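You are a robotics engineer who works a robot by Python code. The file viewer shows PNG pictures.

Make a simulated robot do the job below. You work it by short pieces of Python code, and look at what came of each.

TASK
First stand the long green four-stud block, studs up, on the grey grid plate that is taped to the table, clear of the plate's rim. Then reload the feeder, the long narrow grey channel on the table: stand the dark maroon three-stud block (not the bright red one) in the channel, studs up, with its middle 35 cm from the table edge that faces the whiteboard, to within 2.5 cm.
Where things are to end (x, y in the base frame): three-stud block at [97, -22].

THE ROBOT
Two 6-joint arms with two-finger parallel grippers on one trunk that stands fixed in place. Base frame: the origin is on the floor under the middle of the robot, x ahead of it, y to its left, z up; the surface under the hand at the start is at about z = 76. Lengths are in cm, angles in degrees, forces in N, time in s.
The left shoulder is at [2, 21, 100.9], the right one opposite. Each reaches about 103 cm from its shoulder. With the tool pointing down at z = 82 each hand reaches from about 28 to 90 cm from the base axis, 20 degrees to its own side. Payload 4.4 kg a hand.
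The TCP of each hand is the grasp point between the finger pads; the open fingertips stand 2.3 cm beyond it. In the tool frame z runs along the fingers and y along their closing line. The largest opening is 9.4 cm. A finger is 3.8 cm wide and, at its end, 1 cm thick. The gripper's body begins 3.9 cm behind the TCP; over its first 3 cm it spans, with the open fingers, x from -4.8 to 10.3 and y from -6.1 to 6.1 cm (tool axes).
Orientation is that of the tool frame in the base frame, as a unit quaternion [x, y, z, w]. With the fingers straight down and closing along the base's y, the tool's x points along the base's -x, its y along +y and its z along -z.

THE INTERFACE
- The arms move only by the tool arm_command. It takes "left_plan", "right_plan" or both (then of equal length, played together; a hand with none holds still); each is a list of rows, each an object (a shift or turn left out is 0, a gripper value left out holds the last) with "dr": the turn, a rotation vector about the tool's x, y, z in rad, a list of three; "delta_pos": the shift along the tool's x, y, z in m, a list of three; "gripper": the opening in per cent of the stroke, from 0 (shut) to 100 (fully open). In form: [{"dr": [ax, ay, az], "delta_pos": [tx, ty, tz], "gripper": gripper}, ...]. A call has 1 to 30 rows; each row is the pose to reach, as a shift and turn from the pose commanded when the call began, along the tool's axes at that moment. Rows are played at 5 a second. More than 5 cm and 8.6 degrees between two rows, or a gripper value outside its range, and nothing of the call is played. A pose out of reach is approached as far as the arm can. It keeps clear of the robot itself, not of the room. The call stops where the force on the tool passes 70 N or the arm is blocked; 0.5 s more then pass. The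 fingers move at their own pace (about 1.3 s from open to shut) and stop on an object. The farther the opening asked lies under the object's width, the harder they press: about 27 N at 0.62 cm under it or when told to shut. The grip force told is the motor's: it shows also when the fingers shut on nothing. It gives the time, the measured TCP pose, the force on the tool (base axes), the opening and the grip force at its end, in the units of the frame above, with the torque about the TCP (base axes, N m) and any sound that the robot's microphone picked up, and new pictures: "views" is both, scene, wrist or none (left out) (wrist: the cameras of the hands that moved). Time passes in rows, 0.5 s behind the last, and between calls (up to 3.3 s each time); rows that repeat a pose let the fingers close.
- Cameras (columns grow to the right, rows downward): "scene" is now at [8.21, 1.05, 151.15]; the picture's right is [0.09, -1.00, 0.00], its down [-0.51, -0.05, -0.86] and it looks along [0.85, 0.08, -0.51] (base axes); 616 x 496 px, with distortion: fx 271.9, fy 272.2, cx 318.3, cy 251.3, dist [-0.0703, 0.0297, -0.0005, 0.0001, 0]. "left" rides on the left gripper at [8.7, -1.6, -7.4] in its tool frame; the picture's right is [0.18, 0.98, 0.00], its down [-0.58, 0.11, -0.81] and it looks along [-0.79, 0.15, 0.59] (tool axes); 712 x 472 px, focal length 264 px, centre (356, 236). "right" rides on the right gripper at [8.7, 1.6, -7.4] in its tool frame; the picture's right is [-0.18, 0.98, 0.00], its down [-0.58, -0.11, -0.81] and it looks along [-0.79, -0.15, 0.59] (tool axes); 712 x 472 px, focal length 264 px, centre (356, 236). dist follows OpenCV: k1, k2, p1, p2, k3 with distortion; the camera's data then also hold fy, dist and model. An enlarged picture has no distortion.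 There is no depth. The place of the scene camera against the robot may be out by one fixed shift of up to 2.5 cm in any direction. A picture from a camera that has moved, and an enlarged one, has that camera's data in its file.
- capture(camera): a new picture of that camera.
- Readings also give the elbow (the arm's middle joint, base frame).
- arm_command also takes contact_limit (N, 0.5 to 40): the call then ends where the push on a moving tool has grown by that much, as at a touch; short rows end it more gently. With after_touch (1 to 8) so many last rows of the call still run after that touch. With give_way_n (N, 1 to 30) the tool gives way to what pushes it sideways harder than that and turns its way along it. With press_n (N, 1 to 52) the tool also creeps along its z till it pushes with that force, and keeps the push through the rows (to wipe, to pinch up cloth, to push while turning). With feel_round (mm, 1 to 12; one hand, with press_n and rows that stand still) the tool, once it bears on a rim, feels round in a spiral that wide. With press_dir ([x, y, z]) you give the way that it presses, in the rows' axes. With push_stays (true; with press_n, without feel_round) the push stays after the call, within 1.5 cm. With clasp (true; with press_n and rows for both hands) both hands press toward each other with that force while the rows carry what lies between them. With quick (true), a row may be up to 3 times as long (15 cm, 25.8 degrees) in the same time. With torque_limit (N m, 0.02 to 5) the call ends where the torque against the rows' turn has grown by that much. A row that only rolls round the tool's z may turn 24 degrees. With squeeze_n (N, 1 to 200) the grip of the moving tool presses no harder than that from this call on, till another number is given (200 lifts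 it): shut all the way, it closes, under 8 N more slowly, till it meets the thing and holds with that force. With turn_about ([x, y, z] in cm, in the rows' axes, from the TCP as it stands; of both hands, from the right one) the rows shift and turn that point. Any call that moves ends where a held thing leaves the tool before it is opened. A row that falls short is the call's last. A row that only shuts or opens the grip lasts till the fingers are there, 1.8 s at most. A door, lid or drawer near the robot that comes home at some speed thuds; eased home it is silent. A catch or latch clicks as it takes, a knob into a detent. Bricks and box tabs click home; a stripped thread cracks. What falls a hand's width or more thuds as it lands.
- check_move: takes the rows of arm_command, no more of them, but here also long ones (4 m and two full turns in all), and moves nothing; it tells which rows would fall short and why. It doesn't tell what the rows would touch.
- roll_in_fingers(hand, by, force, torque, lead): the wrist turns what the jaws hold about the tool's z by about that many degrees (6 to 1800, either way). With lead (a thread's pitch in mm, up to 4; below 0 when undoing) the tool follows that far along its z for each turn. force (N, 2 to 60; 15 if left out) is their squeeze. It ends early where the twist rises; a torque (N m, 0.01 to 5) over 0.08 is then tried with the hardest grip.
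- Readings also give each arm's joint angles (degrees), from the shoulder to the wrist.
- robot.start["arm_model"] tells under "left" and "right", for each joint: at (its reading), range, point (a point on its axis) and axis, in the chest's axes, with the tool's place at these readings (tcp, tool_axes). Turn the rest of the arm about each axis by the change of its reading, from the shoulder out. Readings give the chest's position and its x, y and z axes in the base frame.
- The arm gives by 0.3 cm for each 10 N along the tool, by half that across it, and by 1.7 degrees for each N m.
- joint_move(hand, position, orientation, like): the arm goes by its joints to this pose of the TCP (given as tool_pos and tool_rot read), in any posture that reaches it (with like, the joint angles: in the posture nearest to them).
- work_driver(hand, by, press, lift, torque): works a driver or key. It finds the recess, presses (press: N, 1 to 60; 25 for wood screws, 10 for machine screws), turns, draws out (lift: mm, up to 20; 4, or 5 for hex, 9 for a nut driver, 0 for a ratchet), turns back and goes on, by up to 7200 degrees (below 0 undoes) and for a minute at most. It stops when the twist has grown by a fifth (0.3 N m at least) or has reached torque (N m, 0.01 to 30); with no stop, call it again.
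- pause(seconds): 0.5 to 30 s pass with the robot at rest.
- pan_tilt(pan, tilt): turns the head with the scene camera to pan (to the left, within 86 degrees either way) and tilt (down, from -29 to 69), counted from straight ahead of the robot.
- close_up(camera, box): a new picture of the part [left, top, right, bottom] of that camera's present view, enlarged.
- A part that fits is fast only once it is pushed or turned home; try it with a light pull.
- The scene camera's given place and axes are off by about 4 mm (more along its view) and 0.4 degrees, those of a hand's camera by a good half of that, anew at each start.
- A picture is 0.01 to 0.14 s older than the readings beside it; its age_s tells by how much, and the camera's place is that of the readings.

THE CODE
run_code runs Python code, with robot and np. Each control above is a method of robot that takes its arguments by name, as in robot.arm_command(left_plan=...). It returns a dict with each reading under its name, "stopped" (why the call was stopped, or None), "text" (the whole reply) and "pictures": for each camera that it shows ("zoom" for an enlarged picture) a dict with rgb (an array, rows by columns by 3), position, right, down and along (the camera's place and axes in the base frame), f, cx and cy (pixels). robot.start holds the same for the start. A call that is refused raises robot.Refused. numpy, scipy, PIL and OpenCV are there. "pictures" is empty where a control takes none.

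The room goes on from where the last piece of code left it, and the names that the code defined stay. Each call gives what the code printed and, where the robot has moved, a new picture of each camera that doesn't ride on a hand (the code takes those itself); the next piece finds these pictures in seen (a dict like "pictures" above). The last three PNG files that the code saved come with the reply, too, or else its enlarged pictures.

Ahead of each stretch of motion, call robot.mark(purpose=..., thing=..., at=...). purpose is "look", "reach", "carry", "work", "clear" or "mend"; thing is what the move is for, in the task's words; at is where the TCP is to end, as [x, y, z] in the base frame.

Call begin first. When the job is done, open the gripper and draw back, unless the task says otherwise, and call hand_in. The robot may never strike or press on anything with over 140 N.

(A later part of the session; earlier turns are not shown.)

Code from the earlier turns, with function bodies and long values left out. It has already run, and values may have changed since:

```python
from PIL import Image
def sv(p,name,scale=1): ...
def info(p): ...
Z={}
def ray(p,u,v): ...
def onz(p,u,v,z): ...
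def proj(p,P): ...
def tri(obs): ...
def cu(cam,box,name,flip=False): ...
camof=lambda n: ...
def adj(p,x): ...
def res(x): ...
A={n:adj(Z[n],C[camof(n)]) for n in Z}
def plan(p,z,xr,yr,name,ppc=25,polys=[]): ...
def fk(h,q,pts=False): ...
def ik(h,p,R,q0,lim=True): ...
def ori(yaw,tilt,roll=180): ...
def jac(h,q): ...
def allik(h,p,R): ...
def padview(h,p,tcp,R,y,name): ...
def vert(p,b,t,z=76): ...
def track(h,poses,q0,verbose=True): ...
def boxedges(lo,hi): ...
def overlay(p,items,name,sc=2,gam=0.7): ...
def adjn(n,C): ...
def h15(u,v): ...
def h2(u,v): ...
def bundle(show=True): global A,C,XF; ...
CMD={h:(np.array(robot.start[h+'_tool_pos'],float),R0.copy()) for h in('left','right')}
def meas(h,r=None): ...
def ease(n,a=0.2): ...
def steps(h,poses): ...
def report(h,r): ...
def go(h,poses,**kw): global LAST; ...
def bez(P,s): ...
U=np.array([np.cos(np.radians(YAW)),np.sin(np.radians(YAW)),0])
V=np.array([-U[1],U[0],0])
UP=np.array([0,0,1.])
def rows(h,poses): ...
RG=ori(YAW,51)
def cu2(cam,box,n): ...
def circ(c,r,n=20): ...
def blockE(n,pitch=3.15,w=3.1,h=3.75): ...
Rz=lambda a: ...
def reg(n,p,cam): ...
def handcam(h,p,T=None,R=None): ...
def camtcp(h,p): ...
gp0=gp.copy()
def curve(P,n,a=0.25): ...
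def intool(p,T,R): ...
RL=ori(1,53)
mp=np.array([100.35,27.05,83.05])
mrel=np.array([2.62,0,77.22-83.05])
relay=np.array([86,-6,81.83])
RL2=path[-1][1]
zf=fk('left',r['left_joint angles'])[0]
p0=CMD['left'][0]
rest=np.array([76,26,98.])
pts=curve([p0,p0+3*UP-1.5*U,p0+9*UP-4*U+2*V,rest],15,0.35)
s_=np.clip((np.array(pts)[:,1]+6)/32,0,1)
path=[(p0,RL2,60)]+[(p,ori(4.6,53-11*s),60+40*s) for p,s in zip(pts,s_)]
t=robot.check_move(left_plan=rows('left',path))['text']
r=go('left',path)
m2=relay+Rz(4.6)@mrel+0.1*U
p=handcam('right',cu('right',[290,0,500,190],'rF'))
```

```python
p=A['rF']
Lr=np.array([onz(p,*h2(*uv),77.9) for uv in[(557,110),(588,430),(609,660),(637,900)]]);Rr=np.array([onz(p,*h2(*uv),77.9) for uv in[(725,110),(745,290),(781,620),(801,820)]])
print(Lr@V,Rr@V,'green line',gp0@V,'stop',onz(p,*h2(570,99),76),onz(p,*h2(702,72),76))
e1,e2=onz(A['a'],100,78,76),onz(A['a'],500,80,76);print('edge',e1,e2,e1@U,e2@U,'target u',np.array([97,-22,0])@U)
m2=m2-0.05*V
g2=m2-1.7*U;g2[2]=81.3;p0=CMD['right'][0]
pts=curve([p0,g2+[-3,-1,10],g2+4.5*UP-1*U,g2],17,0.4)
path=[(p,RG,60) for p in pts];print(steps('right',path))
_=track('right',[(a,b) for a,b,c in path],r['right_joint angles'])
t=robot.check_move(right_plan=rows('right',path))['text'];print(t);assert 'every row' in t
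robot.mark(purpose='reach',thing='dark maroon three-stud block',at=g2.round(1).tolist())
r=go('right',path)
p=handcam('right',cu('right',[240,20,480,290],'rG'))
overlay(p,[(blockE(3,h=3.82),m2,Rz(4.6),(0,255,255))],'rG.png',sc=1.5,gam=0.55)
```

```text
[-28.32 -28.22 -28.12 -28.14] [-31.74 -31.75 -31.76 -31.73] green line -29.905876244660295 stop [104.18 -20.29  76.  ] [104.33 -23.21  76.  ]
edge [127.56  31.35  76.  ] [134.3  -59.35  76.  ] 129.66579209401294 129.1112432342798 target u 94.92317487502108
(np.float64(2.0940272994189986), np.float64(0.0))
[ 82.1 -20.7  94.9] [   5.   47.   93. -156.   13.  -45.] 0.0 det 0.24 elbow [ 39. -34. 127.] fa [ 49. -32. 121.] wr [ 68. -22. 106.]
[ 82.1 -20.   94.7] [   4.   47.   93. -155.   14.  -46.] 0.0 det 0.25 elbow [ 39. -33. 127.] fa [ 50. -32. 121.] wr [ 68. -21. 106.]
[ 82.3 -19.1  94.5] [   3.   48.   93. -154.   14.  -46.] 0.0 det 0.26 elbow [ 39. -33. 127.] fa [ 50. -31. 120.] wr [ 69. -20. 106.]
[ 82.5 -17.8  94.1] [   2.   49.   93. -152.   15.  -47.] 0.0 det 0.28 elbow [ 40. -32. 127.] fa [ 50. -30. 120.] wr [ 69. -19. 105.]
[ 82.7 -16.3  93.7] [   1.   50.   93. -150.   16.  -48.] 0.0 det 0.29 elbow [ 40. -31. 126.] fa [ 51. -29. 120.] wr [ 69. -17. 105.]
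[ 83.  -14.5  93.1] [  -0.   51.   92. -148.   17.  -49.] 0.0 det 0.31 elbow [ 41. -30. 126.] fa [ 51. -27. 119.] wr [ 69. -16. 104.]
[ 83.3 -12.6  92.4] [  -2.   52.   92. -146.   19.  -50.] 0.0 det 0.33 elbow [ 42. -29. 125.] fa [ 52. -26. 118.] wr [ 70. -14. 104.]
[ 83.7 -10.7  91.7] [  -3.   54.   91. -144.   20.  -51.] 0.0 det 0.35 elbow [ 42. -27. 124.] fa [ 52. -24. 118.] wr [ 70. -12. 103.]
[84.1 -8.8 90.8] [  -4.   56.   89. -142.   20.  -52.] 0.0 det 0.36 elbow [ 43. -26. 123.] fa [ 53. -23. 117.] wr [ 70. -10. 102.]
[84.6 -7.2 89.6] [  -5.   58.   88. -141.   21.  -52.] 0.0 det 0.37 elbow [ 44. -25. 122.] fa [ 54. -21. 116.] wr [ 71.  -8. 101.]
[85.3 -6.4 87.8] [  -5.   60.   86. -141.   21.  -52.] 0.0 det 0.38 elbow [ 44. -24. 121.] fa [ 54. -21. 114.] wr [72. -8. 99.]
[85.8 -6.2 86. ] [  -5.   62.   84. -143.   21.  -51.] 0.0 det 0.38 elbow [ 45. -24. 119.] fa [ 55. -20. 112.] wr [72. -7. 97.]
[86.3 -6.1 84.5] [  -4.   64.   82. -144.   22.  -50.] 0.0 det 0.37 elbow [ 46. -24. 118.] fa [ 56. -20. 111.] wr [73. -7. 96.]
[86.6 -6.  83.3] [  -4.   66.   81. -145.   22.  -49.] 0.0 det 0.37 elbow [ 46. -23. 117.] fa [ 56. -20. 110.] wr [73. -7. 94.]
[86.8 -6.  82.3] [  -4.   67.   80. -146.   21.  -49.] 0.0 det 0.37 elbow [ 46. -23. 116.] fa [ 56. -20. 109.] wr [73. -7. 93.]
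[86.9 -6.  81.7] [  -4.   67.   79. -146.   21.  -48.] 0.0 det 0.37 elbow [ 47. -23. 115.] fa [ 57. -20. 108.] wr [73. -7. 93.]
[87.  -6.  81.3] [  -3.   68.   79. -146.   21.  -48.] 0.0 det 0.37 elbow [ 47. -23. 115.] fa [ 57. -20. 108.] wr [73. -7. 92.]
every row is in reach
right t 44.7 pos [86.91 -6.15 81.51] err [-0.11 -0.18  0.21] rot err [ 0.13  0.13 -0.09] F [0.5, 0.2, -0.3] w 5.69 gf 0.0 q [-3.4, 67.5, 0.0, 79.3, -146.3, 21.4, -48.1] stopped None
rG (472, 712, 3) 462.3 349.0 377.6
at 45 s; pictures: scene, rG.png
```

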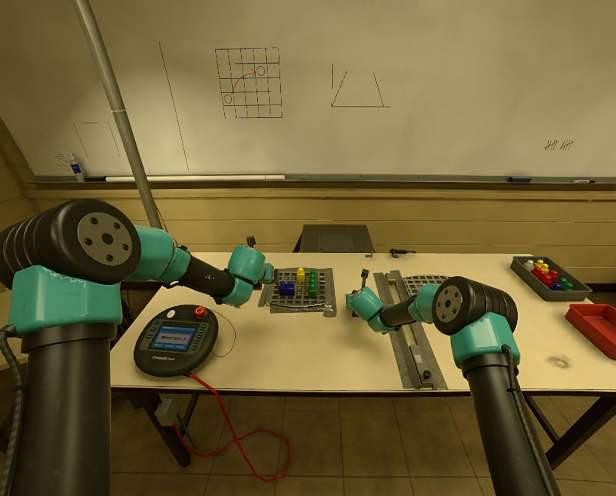

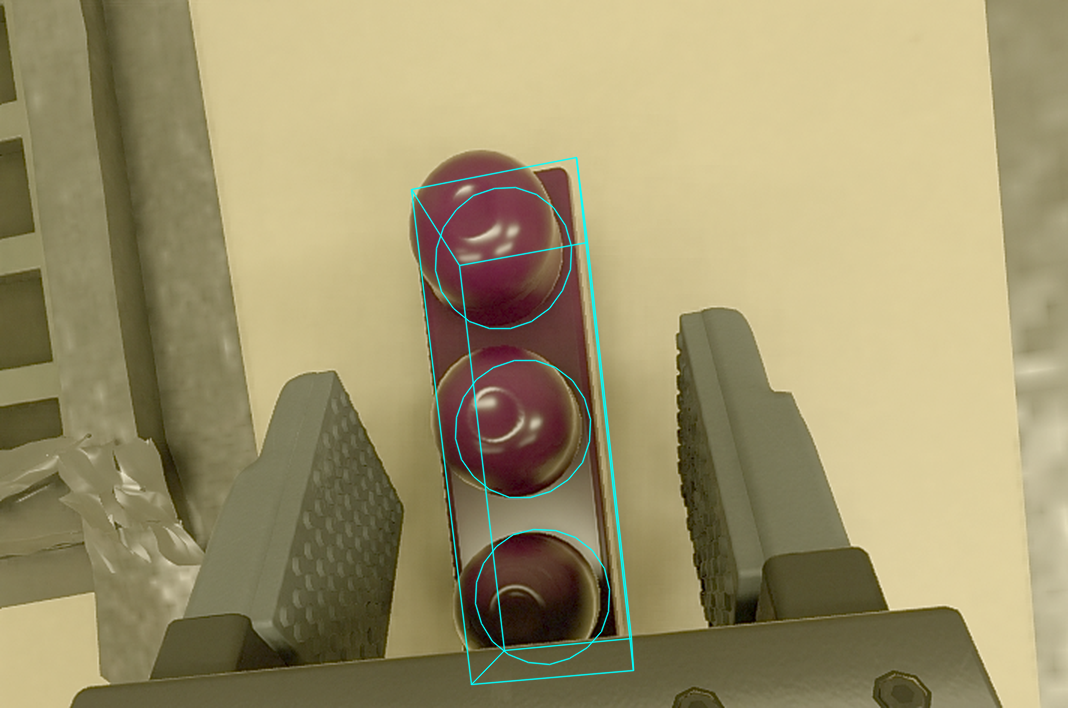

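```python
r=go('right',[(g2,RG,0)])
assert 2.9<r['right_gripper_width']<3.2
tgt=94.7*U-29.96*V+76*UP;t2=tgt-1.65*U;t2[2]=81.3;print(tgt,t2)
pts=curve([g2,g2+4.5*UP,t2+5.5*UP+1.0*V,t2+2.7*UP],15,0.4)
path=[(p,RG) for p in pts];print(np.array(pts),steps('right',path))
t=robot.check_move(right_plan=rows('right',path+[(t2,RG)]))['text'];print(t);assert 'every row' in t
robot.mark(purpose='carry',thing='dark maroon three-stud block',at=t2.round(1).tolist())
r=go('right',path)
print('fk',fk('right',r['right_joint angles'])[0],CMD['right'][0])
p=handcam('right',cu('right',[240,20,480,290],'rG'));A['rG']=p
railE=[(np.array([-9,s*1.77,1.9]),np.array([9,s*1.77,1.9])) for s in(-1,1)]
overlay(p,[(blockE(3,h=3.82),tgt+2.7*UP,Rz(4.6),(0,255,255)),(railE,tgt,Rz(4.6),(255,0,0))],'rG.png',sc=2,gam=0.6)
overlay(p,[],'rG0.png',sc=2,gam=0.6)
```

```text
right t 45.8 pos [86.91 -6.11 81.51] err [-0.11 -0.14  0.21] rot err [0.19 0.03 0.06] F [0.4, -0.5, -0.3] w 3.06 gf 27.4 q [-3.4, 67.6, 0.0, 79.3, -146.3, 21.4, -48.1] stopped None
[ 96.8  -22.27  76.  ] [ 95.15 -22.4   81.3 ]
[[ 87.03  -5.98  81.69]
 [ 87.09  -6.1   82.42]
 [ 87.3   -6.51  83.4 ]
 [ 87.77  -7.4   84.44]
 [ 88.5   -8.8   85.29]
 [ 89.44 -10.6   85.87]
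 [ 90.41 -12.46  86.19]
 [ 91.38 -14.33  86.34]
 [ 92.35 -16.22  86.37]
 [ 93.3  -18.11  86.26]
 [ 94.08 -19.7   85.98]
 [ 94.64 -20.95  85.52]
 [ 94.99 -21.8   84.93]
 [ 95.13 -22.24  84.35]
 [ 95.15 -22.4   84.  ]] (np.float64(2.1177491976619027), np.float64(0.0))
every row is in reach
right t 49.1 pos [ 95.04 -22.41  84.13] err [-0.11 -0.01  0.13] rot err [0.08 0.03 0.01] F [-0.8, 0.6, 0.1] w 3.06 gf 27.2 q [6.4, 69.1, 0.0, 62.1, -129.4, 5.1, -72.9] stopped None
fk [ 95.01 -22.46  84.15] [ 95.15 -22.4   84.  ]
rG (472, 712, 3) 462.3 349.0 377.6
at 49 s; pictures: scene, rG.png, rG0.png
```

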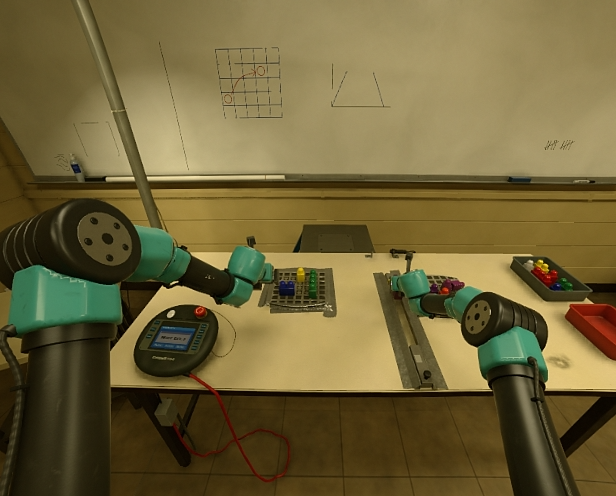

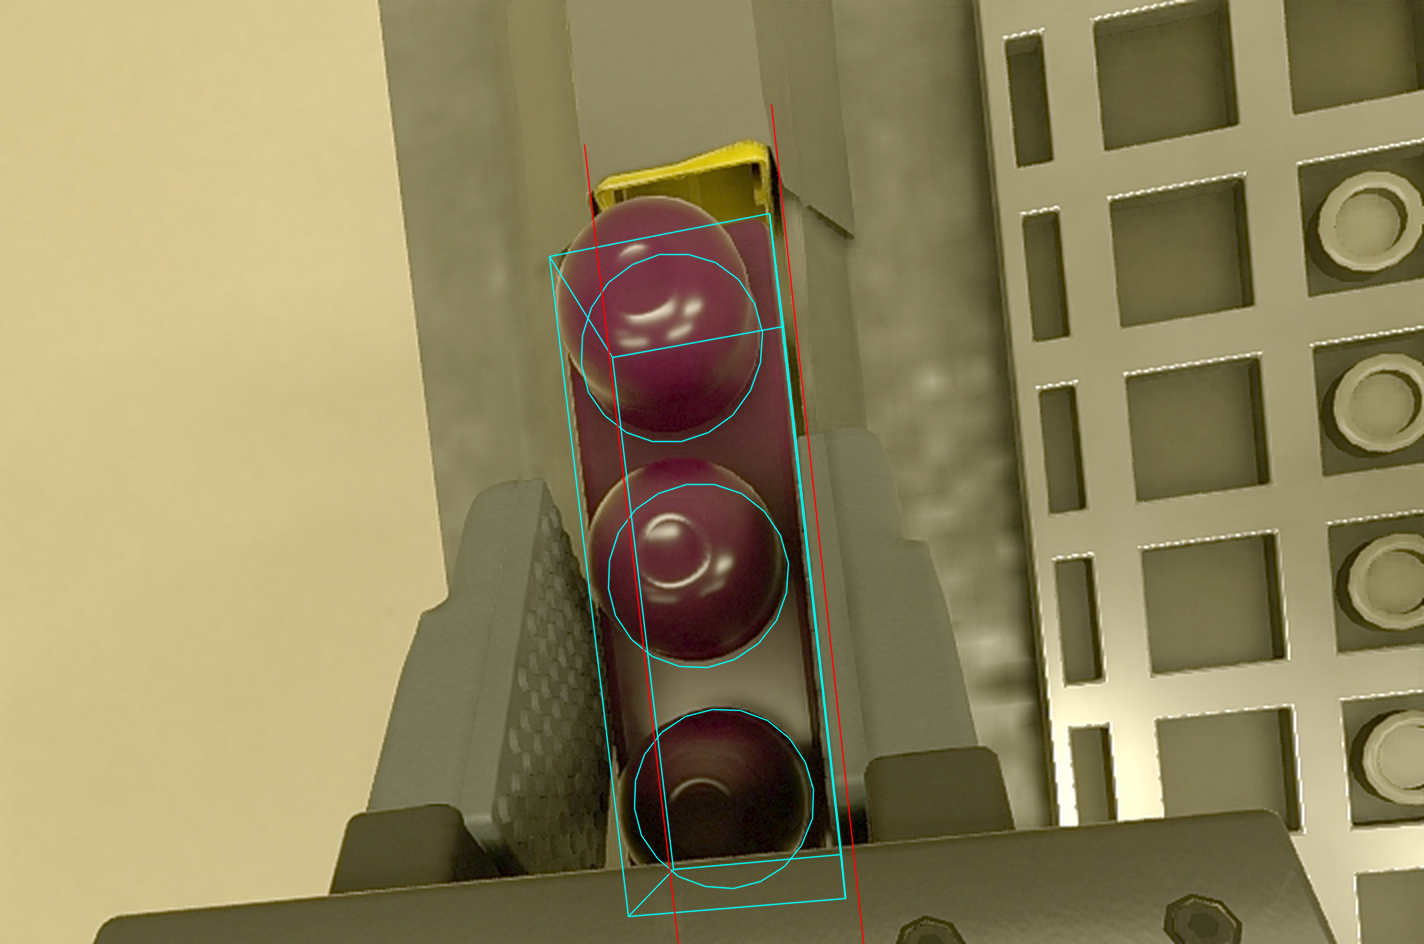

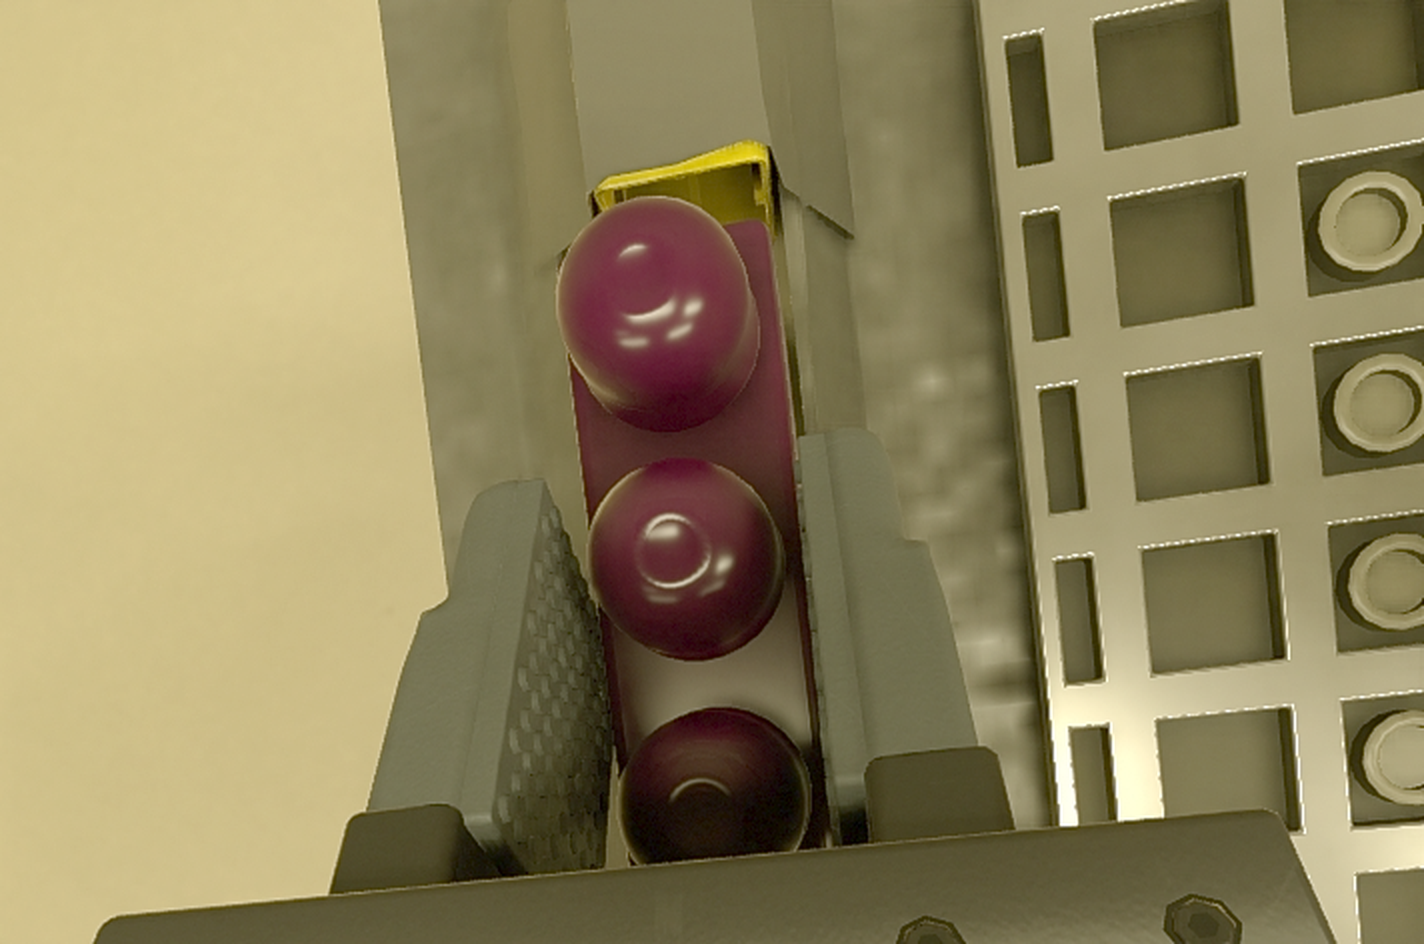

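```python
r=go('right',[((t2[0],t2[1],z),RG) for z in (83.65,83.3,83.0,82.6,82.15,81.8,81.55,81.4,81.25,81.1,80.95,80.8)],contact_limit=2.5)
zf=fk('right',r['right_joint angles'])[0];print(zf)
p=handcam('right',cu('right',[240,20,480,290],'rG'));A['rG']=p
overlay(p,[(blockE(3,h=3.82),tgt,Rz(4.6),(0,255,255))],'rG.png',sc=1.5,gam=0.6)
p=cu2('scene',[372,265,432,320],'sC');overlay(p,[(blockE(3,h=3.82),tgt,Rz(4.6),(0,255,255))],'sC.png',sc=1.5)
```

```text
right t 51.6 pos [ 95.08 -22.54  81.45] err [-0.07 -0.14  0.65] rot err [0.08 0.13 0.01] F [-0.6, -1.0, 0.5] w 3.06 gf 26.6 q [7.6, 71.6, 0.0, 59.6, -137.6, 4.5, -65.4] stopped stopped in row 10 (right hand): the force on the tool changed by as much as was asked; the commanded pose now lies on the row's line, as far along as the tool got
t: 51.6
left_tool_pos: [75.93, 25.99, 98.12]
left_tool_rot: [0.933, 0.038, 0.358, -0.014]
left_contact_force: [-0.4, -0.7, -0.3]
left_torque: [-0.03, -0.01, -0.02]
left_gripper_width: 9.2
left_grip_force: 0.1
left_joint angles: [3.4, 37.4, 0.0, 106.0, -118.1, 17.4, -73.7]
left_elbow: [33.72, 34.75, 132.72]
right_tool_pos: [95.08, -22.54, 81.45]
right_tool_rot: [0.902, 0.036, 0.429, -0.018]
right_contact_force: [-0.6, -1.0, 0.5]
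right_torque: [0.02, -0.02, -0.02]
right_gripper_width: 3.06
right_grip_force: 26.6
right_joint angles: [7.6, 71.6, 0.0, 59.6, -137.6, 4.5, -65.4]
right_elbow: [47.24, -30.68, 109.3]
right joints allow a turn about the tool's z of: [240.0, -110.0]
chest position: [-0.05, 0.08, 100.8]
chest axes: [[1.0, 0.0, 0.0], [0.0, 1.0, 0.0], [0.0, 0.0, 1.0]]
head pan, tilt: [5.4, 30.9]
stopped in row 10 (right hand): the force on the tool changed by as much as was asked; the commanded pose now lies on the row's line, as far along as the tool got
[ 95.06 -22.5   81.48]
rG (472, 712, 3) 462.3 349.0 377.6
sC (500, 616, 3) 2429.3 -448.7 -122.9
at 52 s; pictures: scene, rG.png, sC.png
```

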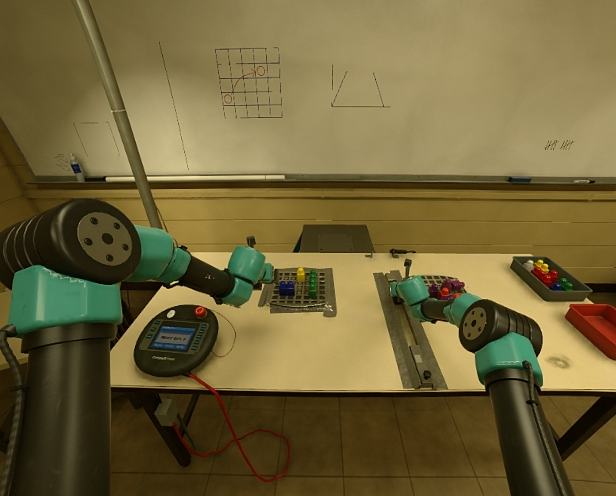

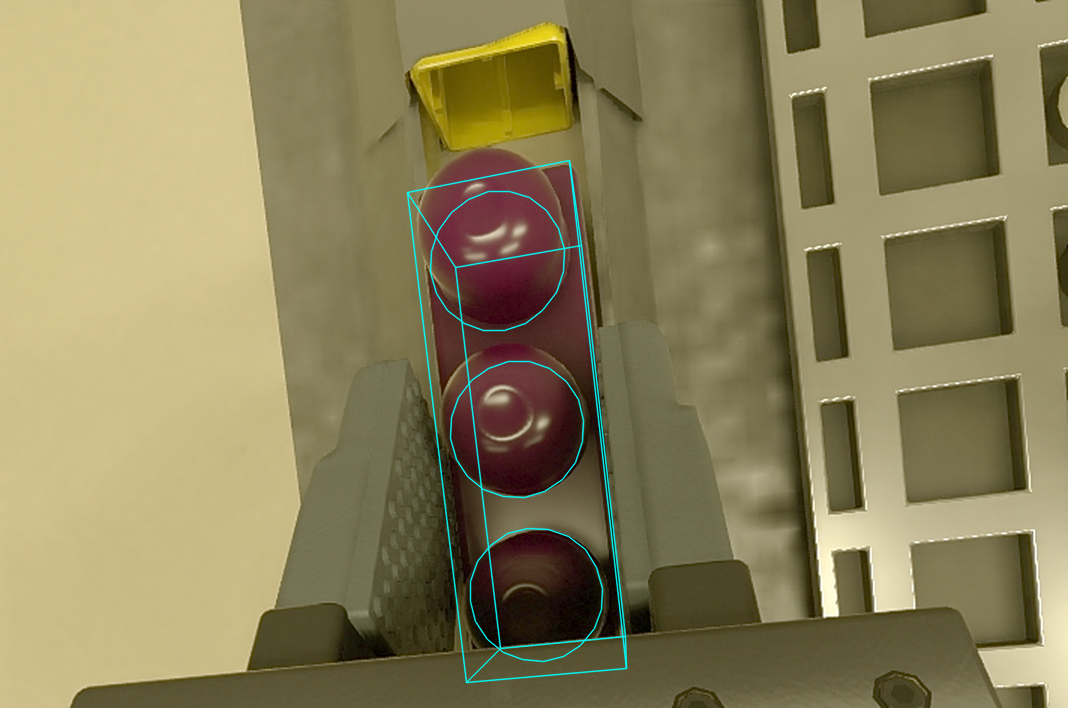

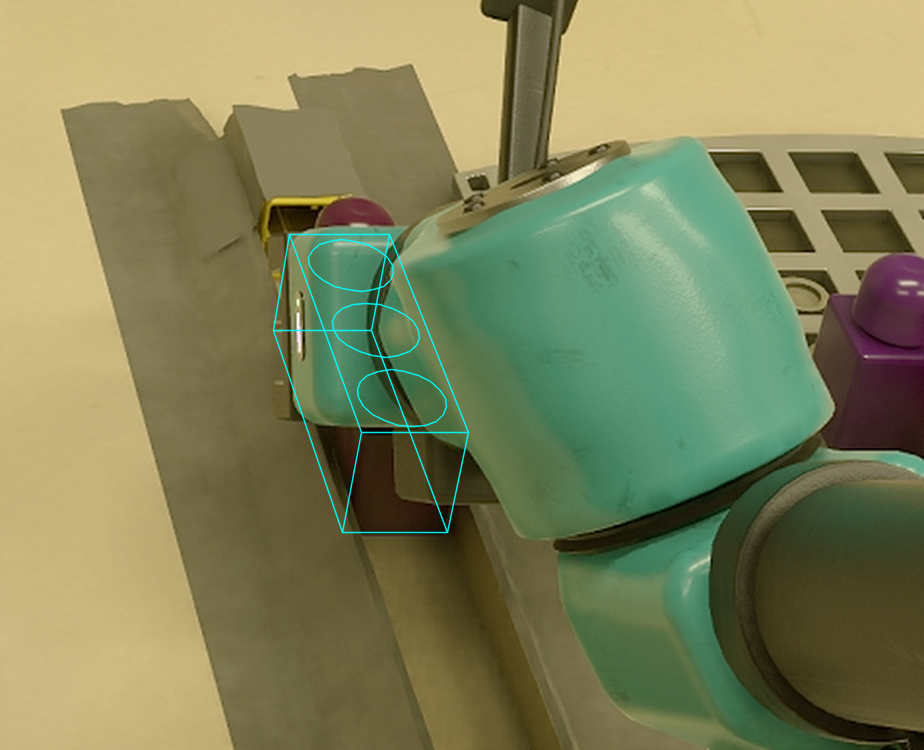

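```python
CMD['right']=(np.array([t2[0],t2[1],81.4]),RG);p0=CMD['right'][0]
end=np.array([85,-25,99.])
pts=curve([p0,p0+6*UP-2*U,end],11,0.35)
s_=np.clip((np.array(pts)[:,2]-83)/16,0,1)
path=[(p0,RG,60)]+[(p,ori(4.6,51-6*s),60+40*s) for p,s in zip(pts,s_)];print(steps('right',path))
_=track('right',[(a,b) for a,b,c in path],r['right_joint angles'])
t=robot.check_move(right_plan=rows('right',path))['text'];print(t);assert 'every row' in t
robot.mark(purpose='clear',thing='dark maroon three-stud block',at=end.tolist())
r=go('right',path)
p=cu2('scene',[372,265,432,320],'sC');overlay(p,[(blockE(3,h=3.82),tgt,Rz(4.6),(0,255,255))],'sC.png',sc=1.5)
p=cu2('scene',[240,240,500,410],'sE');Image.fromarray(np.hstack([Z['a']['rgb'],p['rgb']]).astype(np.uint8)).save('sE.png')
p=handcam('right',robot.capture(camera='right')['pictures']['right']);overlay(p,[(blockE(3,h=3.82),tgt,Rz(4.6),(0,255,255))],'o.png')
d=(e2-e1)/np.linalg.norm(e2-e1);print('distance from far edge',np.linalg.norm(np.cross(tgt-e1,d)))
```

```text
(np.float64(2.5896655648725253), np.float64(0.8587903168508937))
[ 95.2 -22.4  81.4] [   7.   72.   59. -137.    5.  -66.] 0.0 det 0.11 elbow [ 47. -30. 109.] fa [ 59. -30. 104.] wr [ 81. -24.  93.]
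[ 95.  -22.4  82. ] [   7.   71.   60. -137.    5.  -66.] 0.0 det 0.11 elbow [ 47. -30. 110.] fa [ 59. -30. 105.] wr [ 81. -24.  93.]
[ 94.5 -22.5  83.1] [   7.   69.   62. -138.    5.  -65.] 0.0 det 0.12 elbow [ 47. -31. 111.] fa [ 58. -30. 106.] wr [ 81. -24.  94.]
[ 93.7 -22.6  84.9] [   7.   67.   66. -134.    6.  -69.] 0.0 det 0.13 elbow [ 46. -31. 113.] fa [ 58. -30. 108.] wr [ 80. -24.  96.]
[ 92.5 -22.9  87.2] [   6.   63.   70. -129.    6.  -73.] 0.0 det 0.15 elbow [ 45. -31. 116.] fa [ 57. -31. 110.] wr [ 79. -24.  99.]
[ 91.3 -23.2  89.4] [   5.   60.   74. -124.    7.  -77.] 0.0 det 0.16 elbow [ 44. -31. 118.] fa [ 56. -31. 113.] wr [ 78. -24. 101.]
[ 89.9 -23.6  91.6] [   5.   56.   78. -119.    8.  -82.] 0.0 det 0.16 elbow [ 43. -32. 121.] fa [ 54. -31. 115.] wr [ 77. -25. 104.]
[ 88.5 -24.   93.8] [   4.   53.   82. -112.    8.  -88.] 0.0 det 0.16 elbow [ 42. -32. 123.] fa [ 53. -31. 118.] wr [ 76. -25. 106.]
[ 87.1 -24.4  95.9] [   3.   50.   85. -105.    9.  -94.] 0.0 det 0.16 elbow [ 40. -32. 125.] fa [ 52. -31. 120.] wr [ 74. -25. 108.]
[ 86.1 -24.7  97.5] [   2.   48.   87.  -99.    9. -100.] 0.0 det 0.16 elbow [ 39. -32. 127.] fa [ 51. -30. 122.] wr [ 73. -26. 110.]
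[ 85.3 -24.9  98.5] [   1.   46.   88.  -95.   10. -103.] 0.0 det 0.16 elbow [ 39. -32. 128.] fa [ 50. -30. 123.] wr [ 73. -26. 111.]
[ 85. -25.  99.] [   1.   46.   89.  -93.   10. -105.] 0.0 det 0.16 elbow [ 38. -32. 129.] fa [ 50. -30. 123.] wr [ 73. -26. 112.]
every row is in reach
right t 55.0 pos [ 85.1  -25.22  99.01] err [ 0.1  -0.22  0.01] rot err [0.18 0.04 0.07] F [0.2, 0.4, 0.3] w 9.39 gf 0.2 q [1.2, 45.5, 0.0, 88.9, -91.6, 9.8, -106.6] stopped None
sC (500, 616, 3) 2429.3 -448.7 -122.9
sE (500, 616, 3) 621.7 183.7 74.7
distance from far edge 34.65430371158994
at 55 s; pictures: scene, sC.png, sE.png, o.png
```

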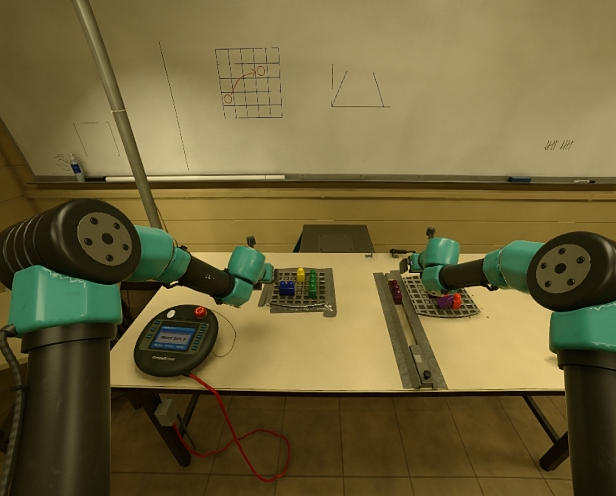

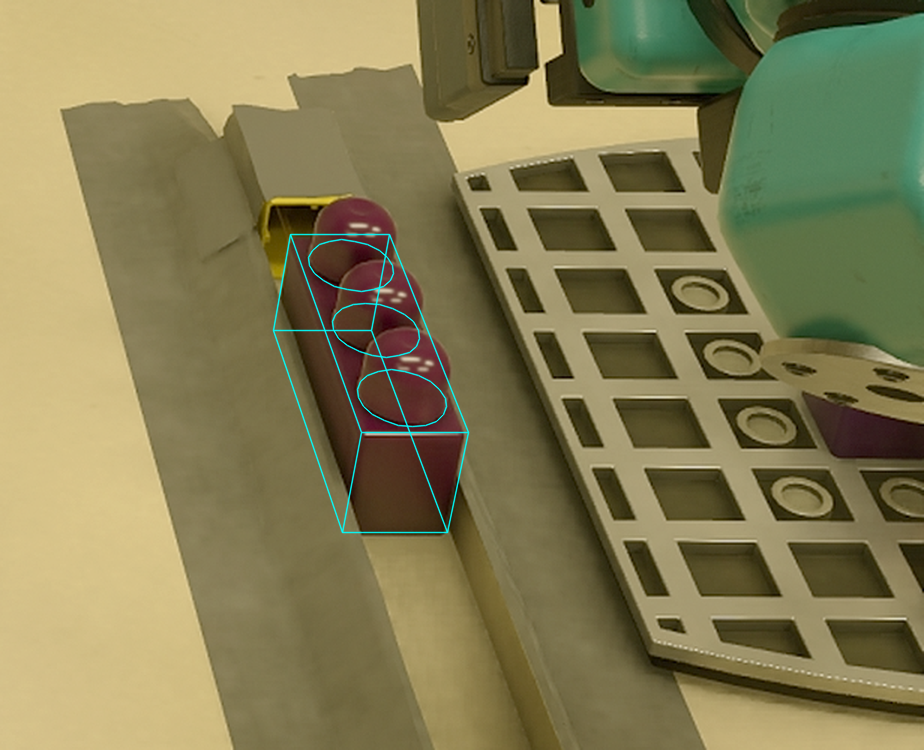

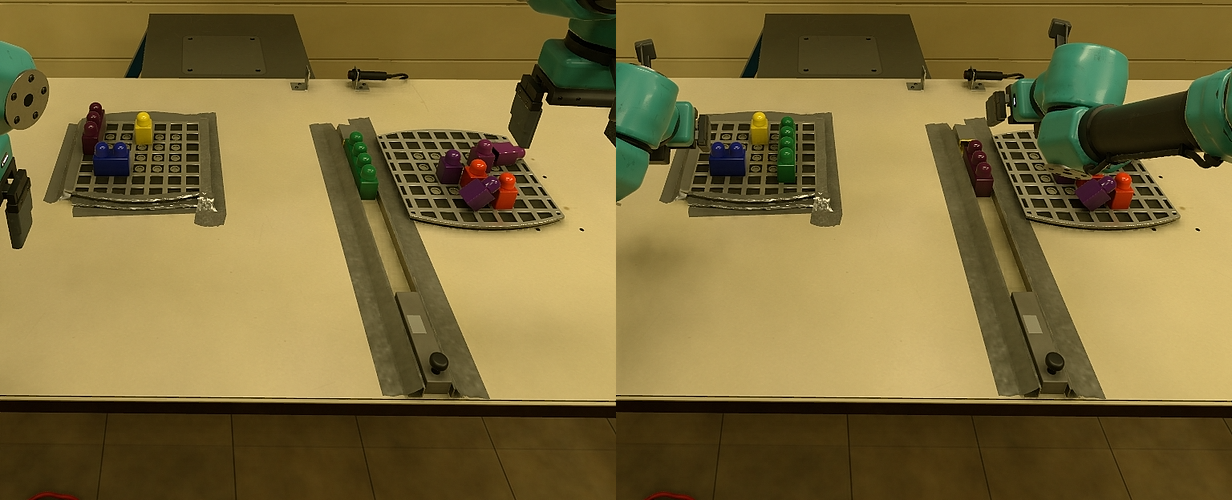

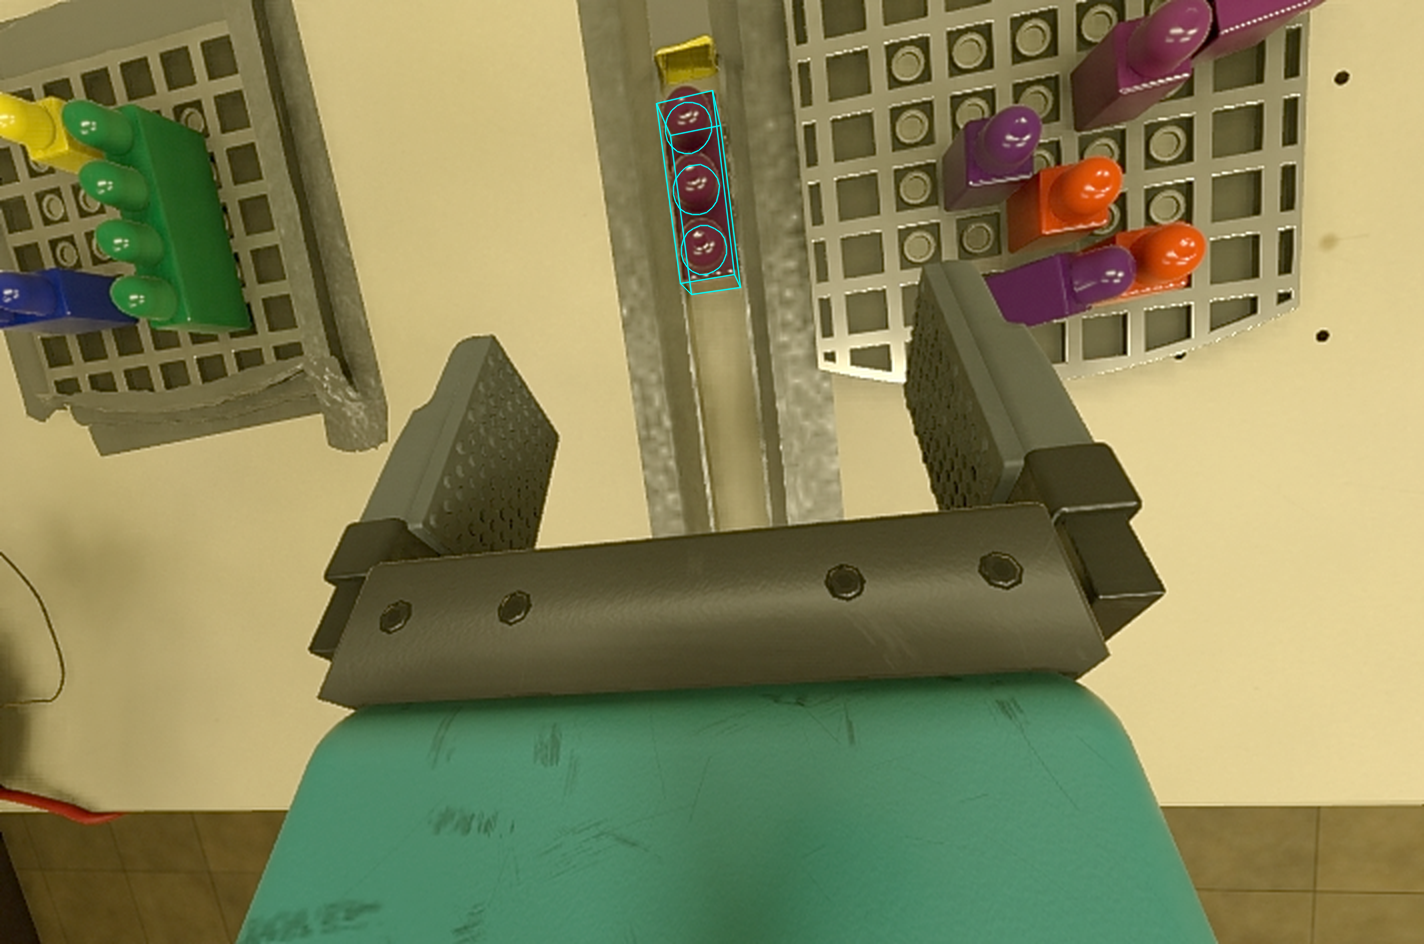

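Request:
hand_in()

```text
Handed in.
```

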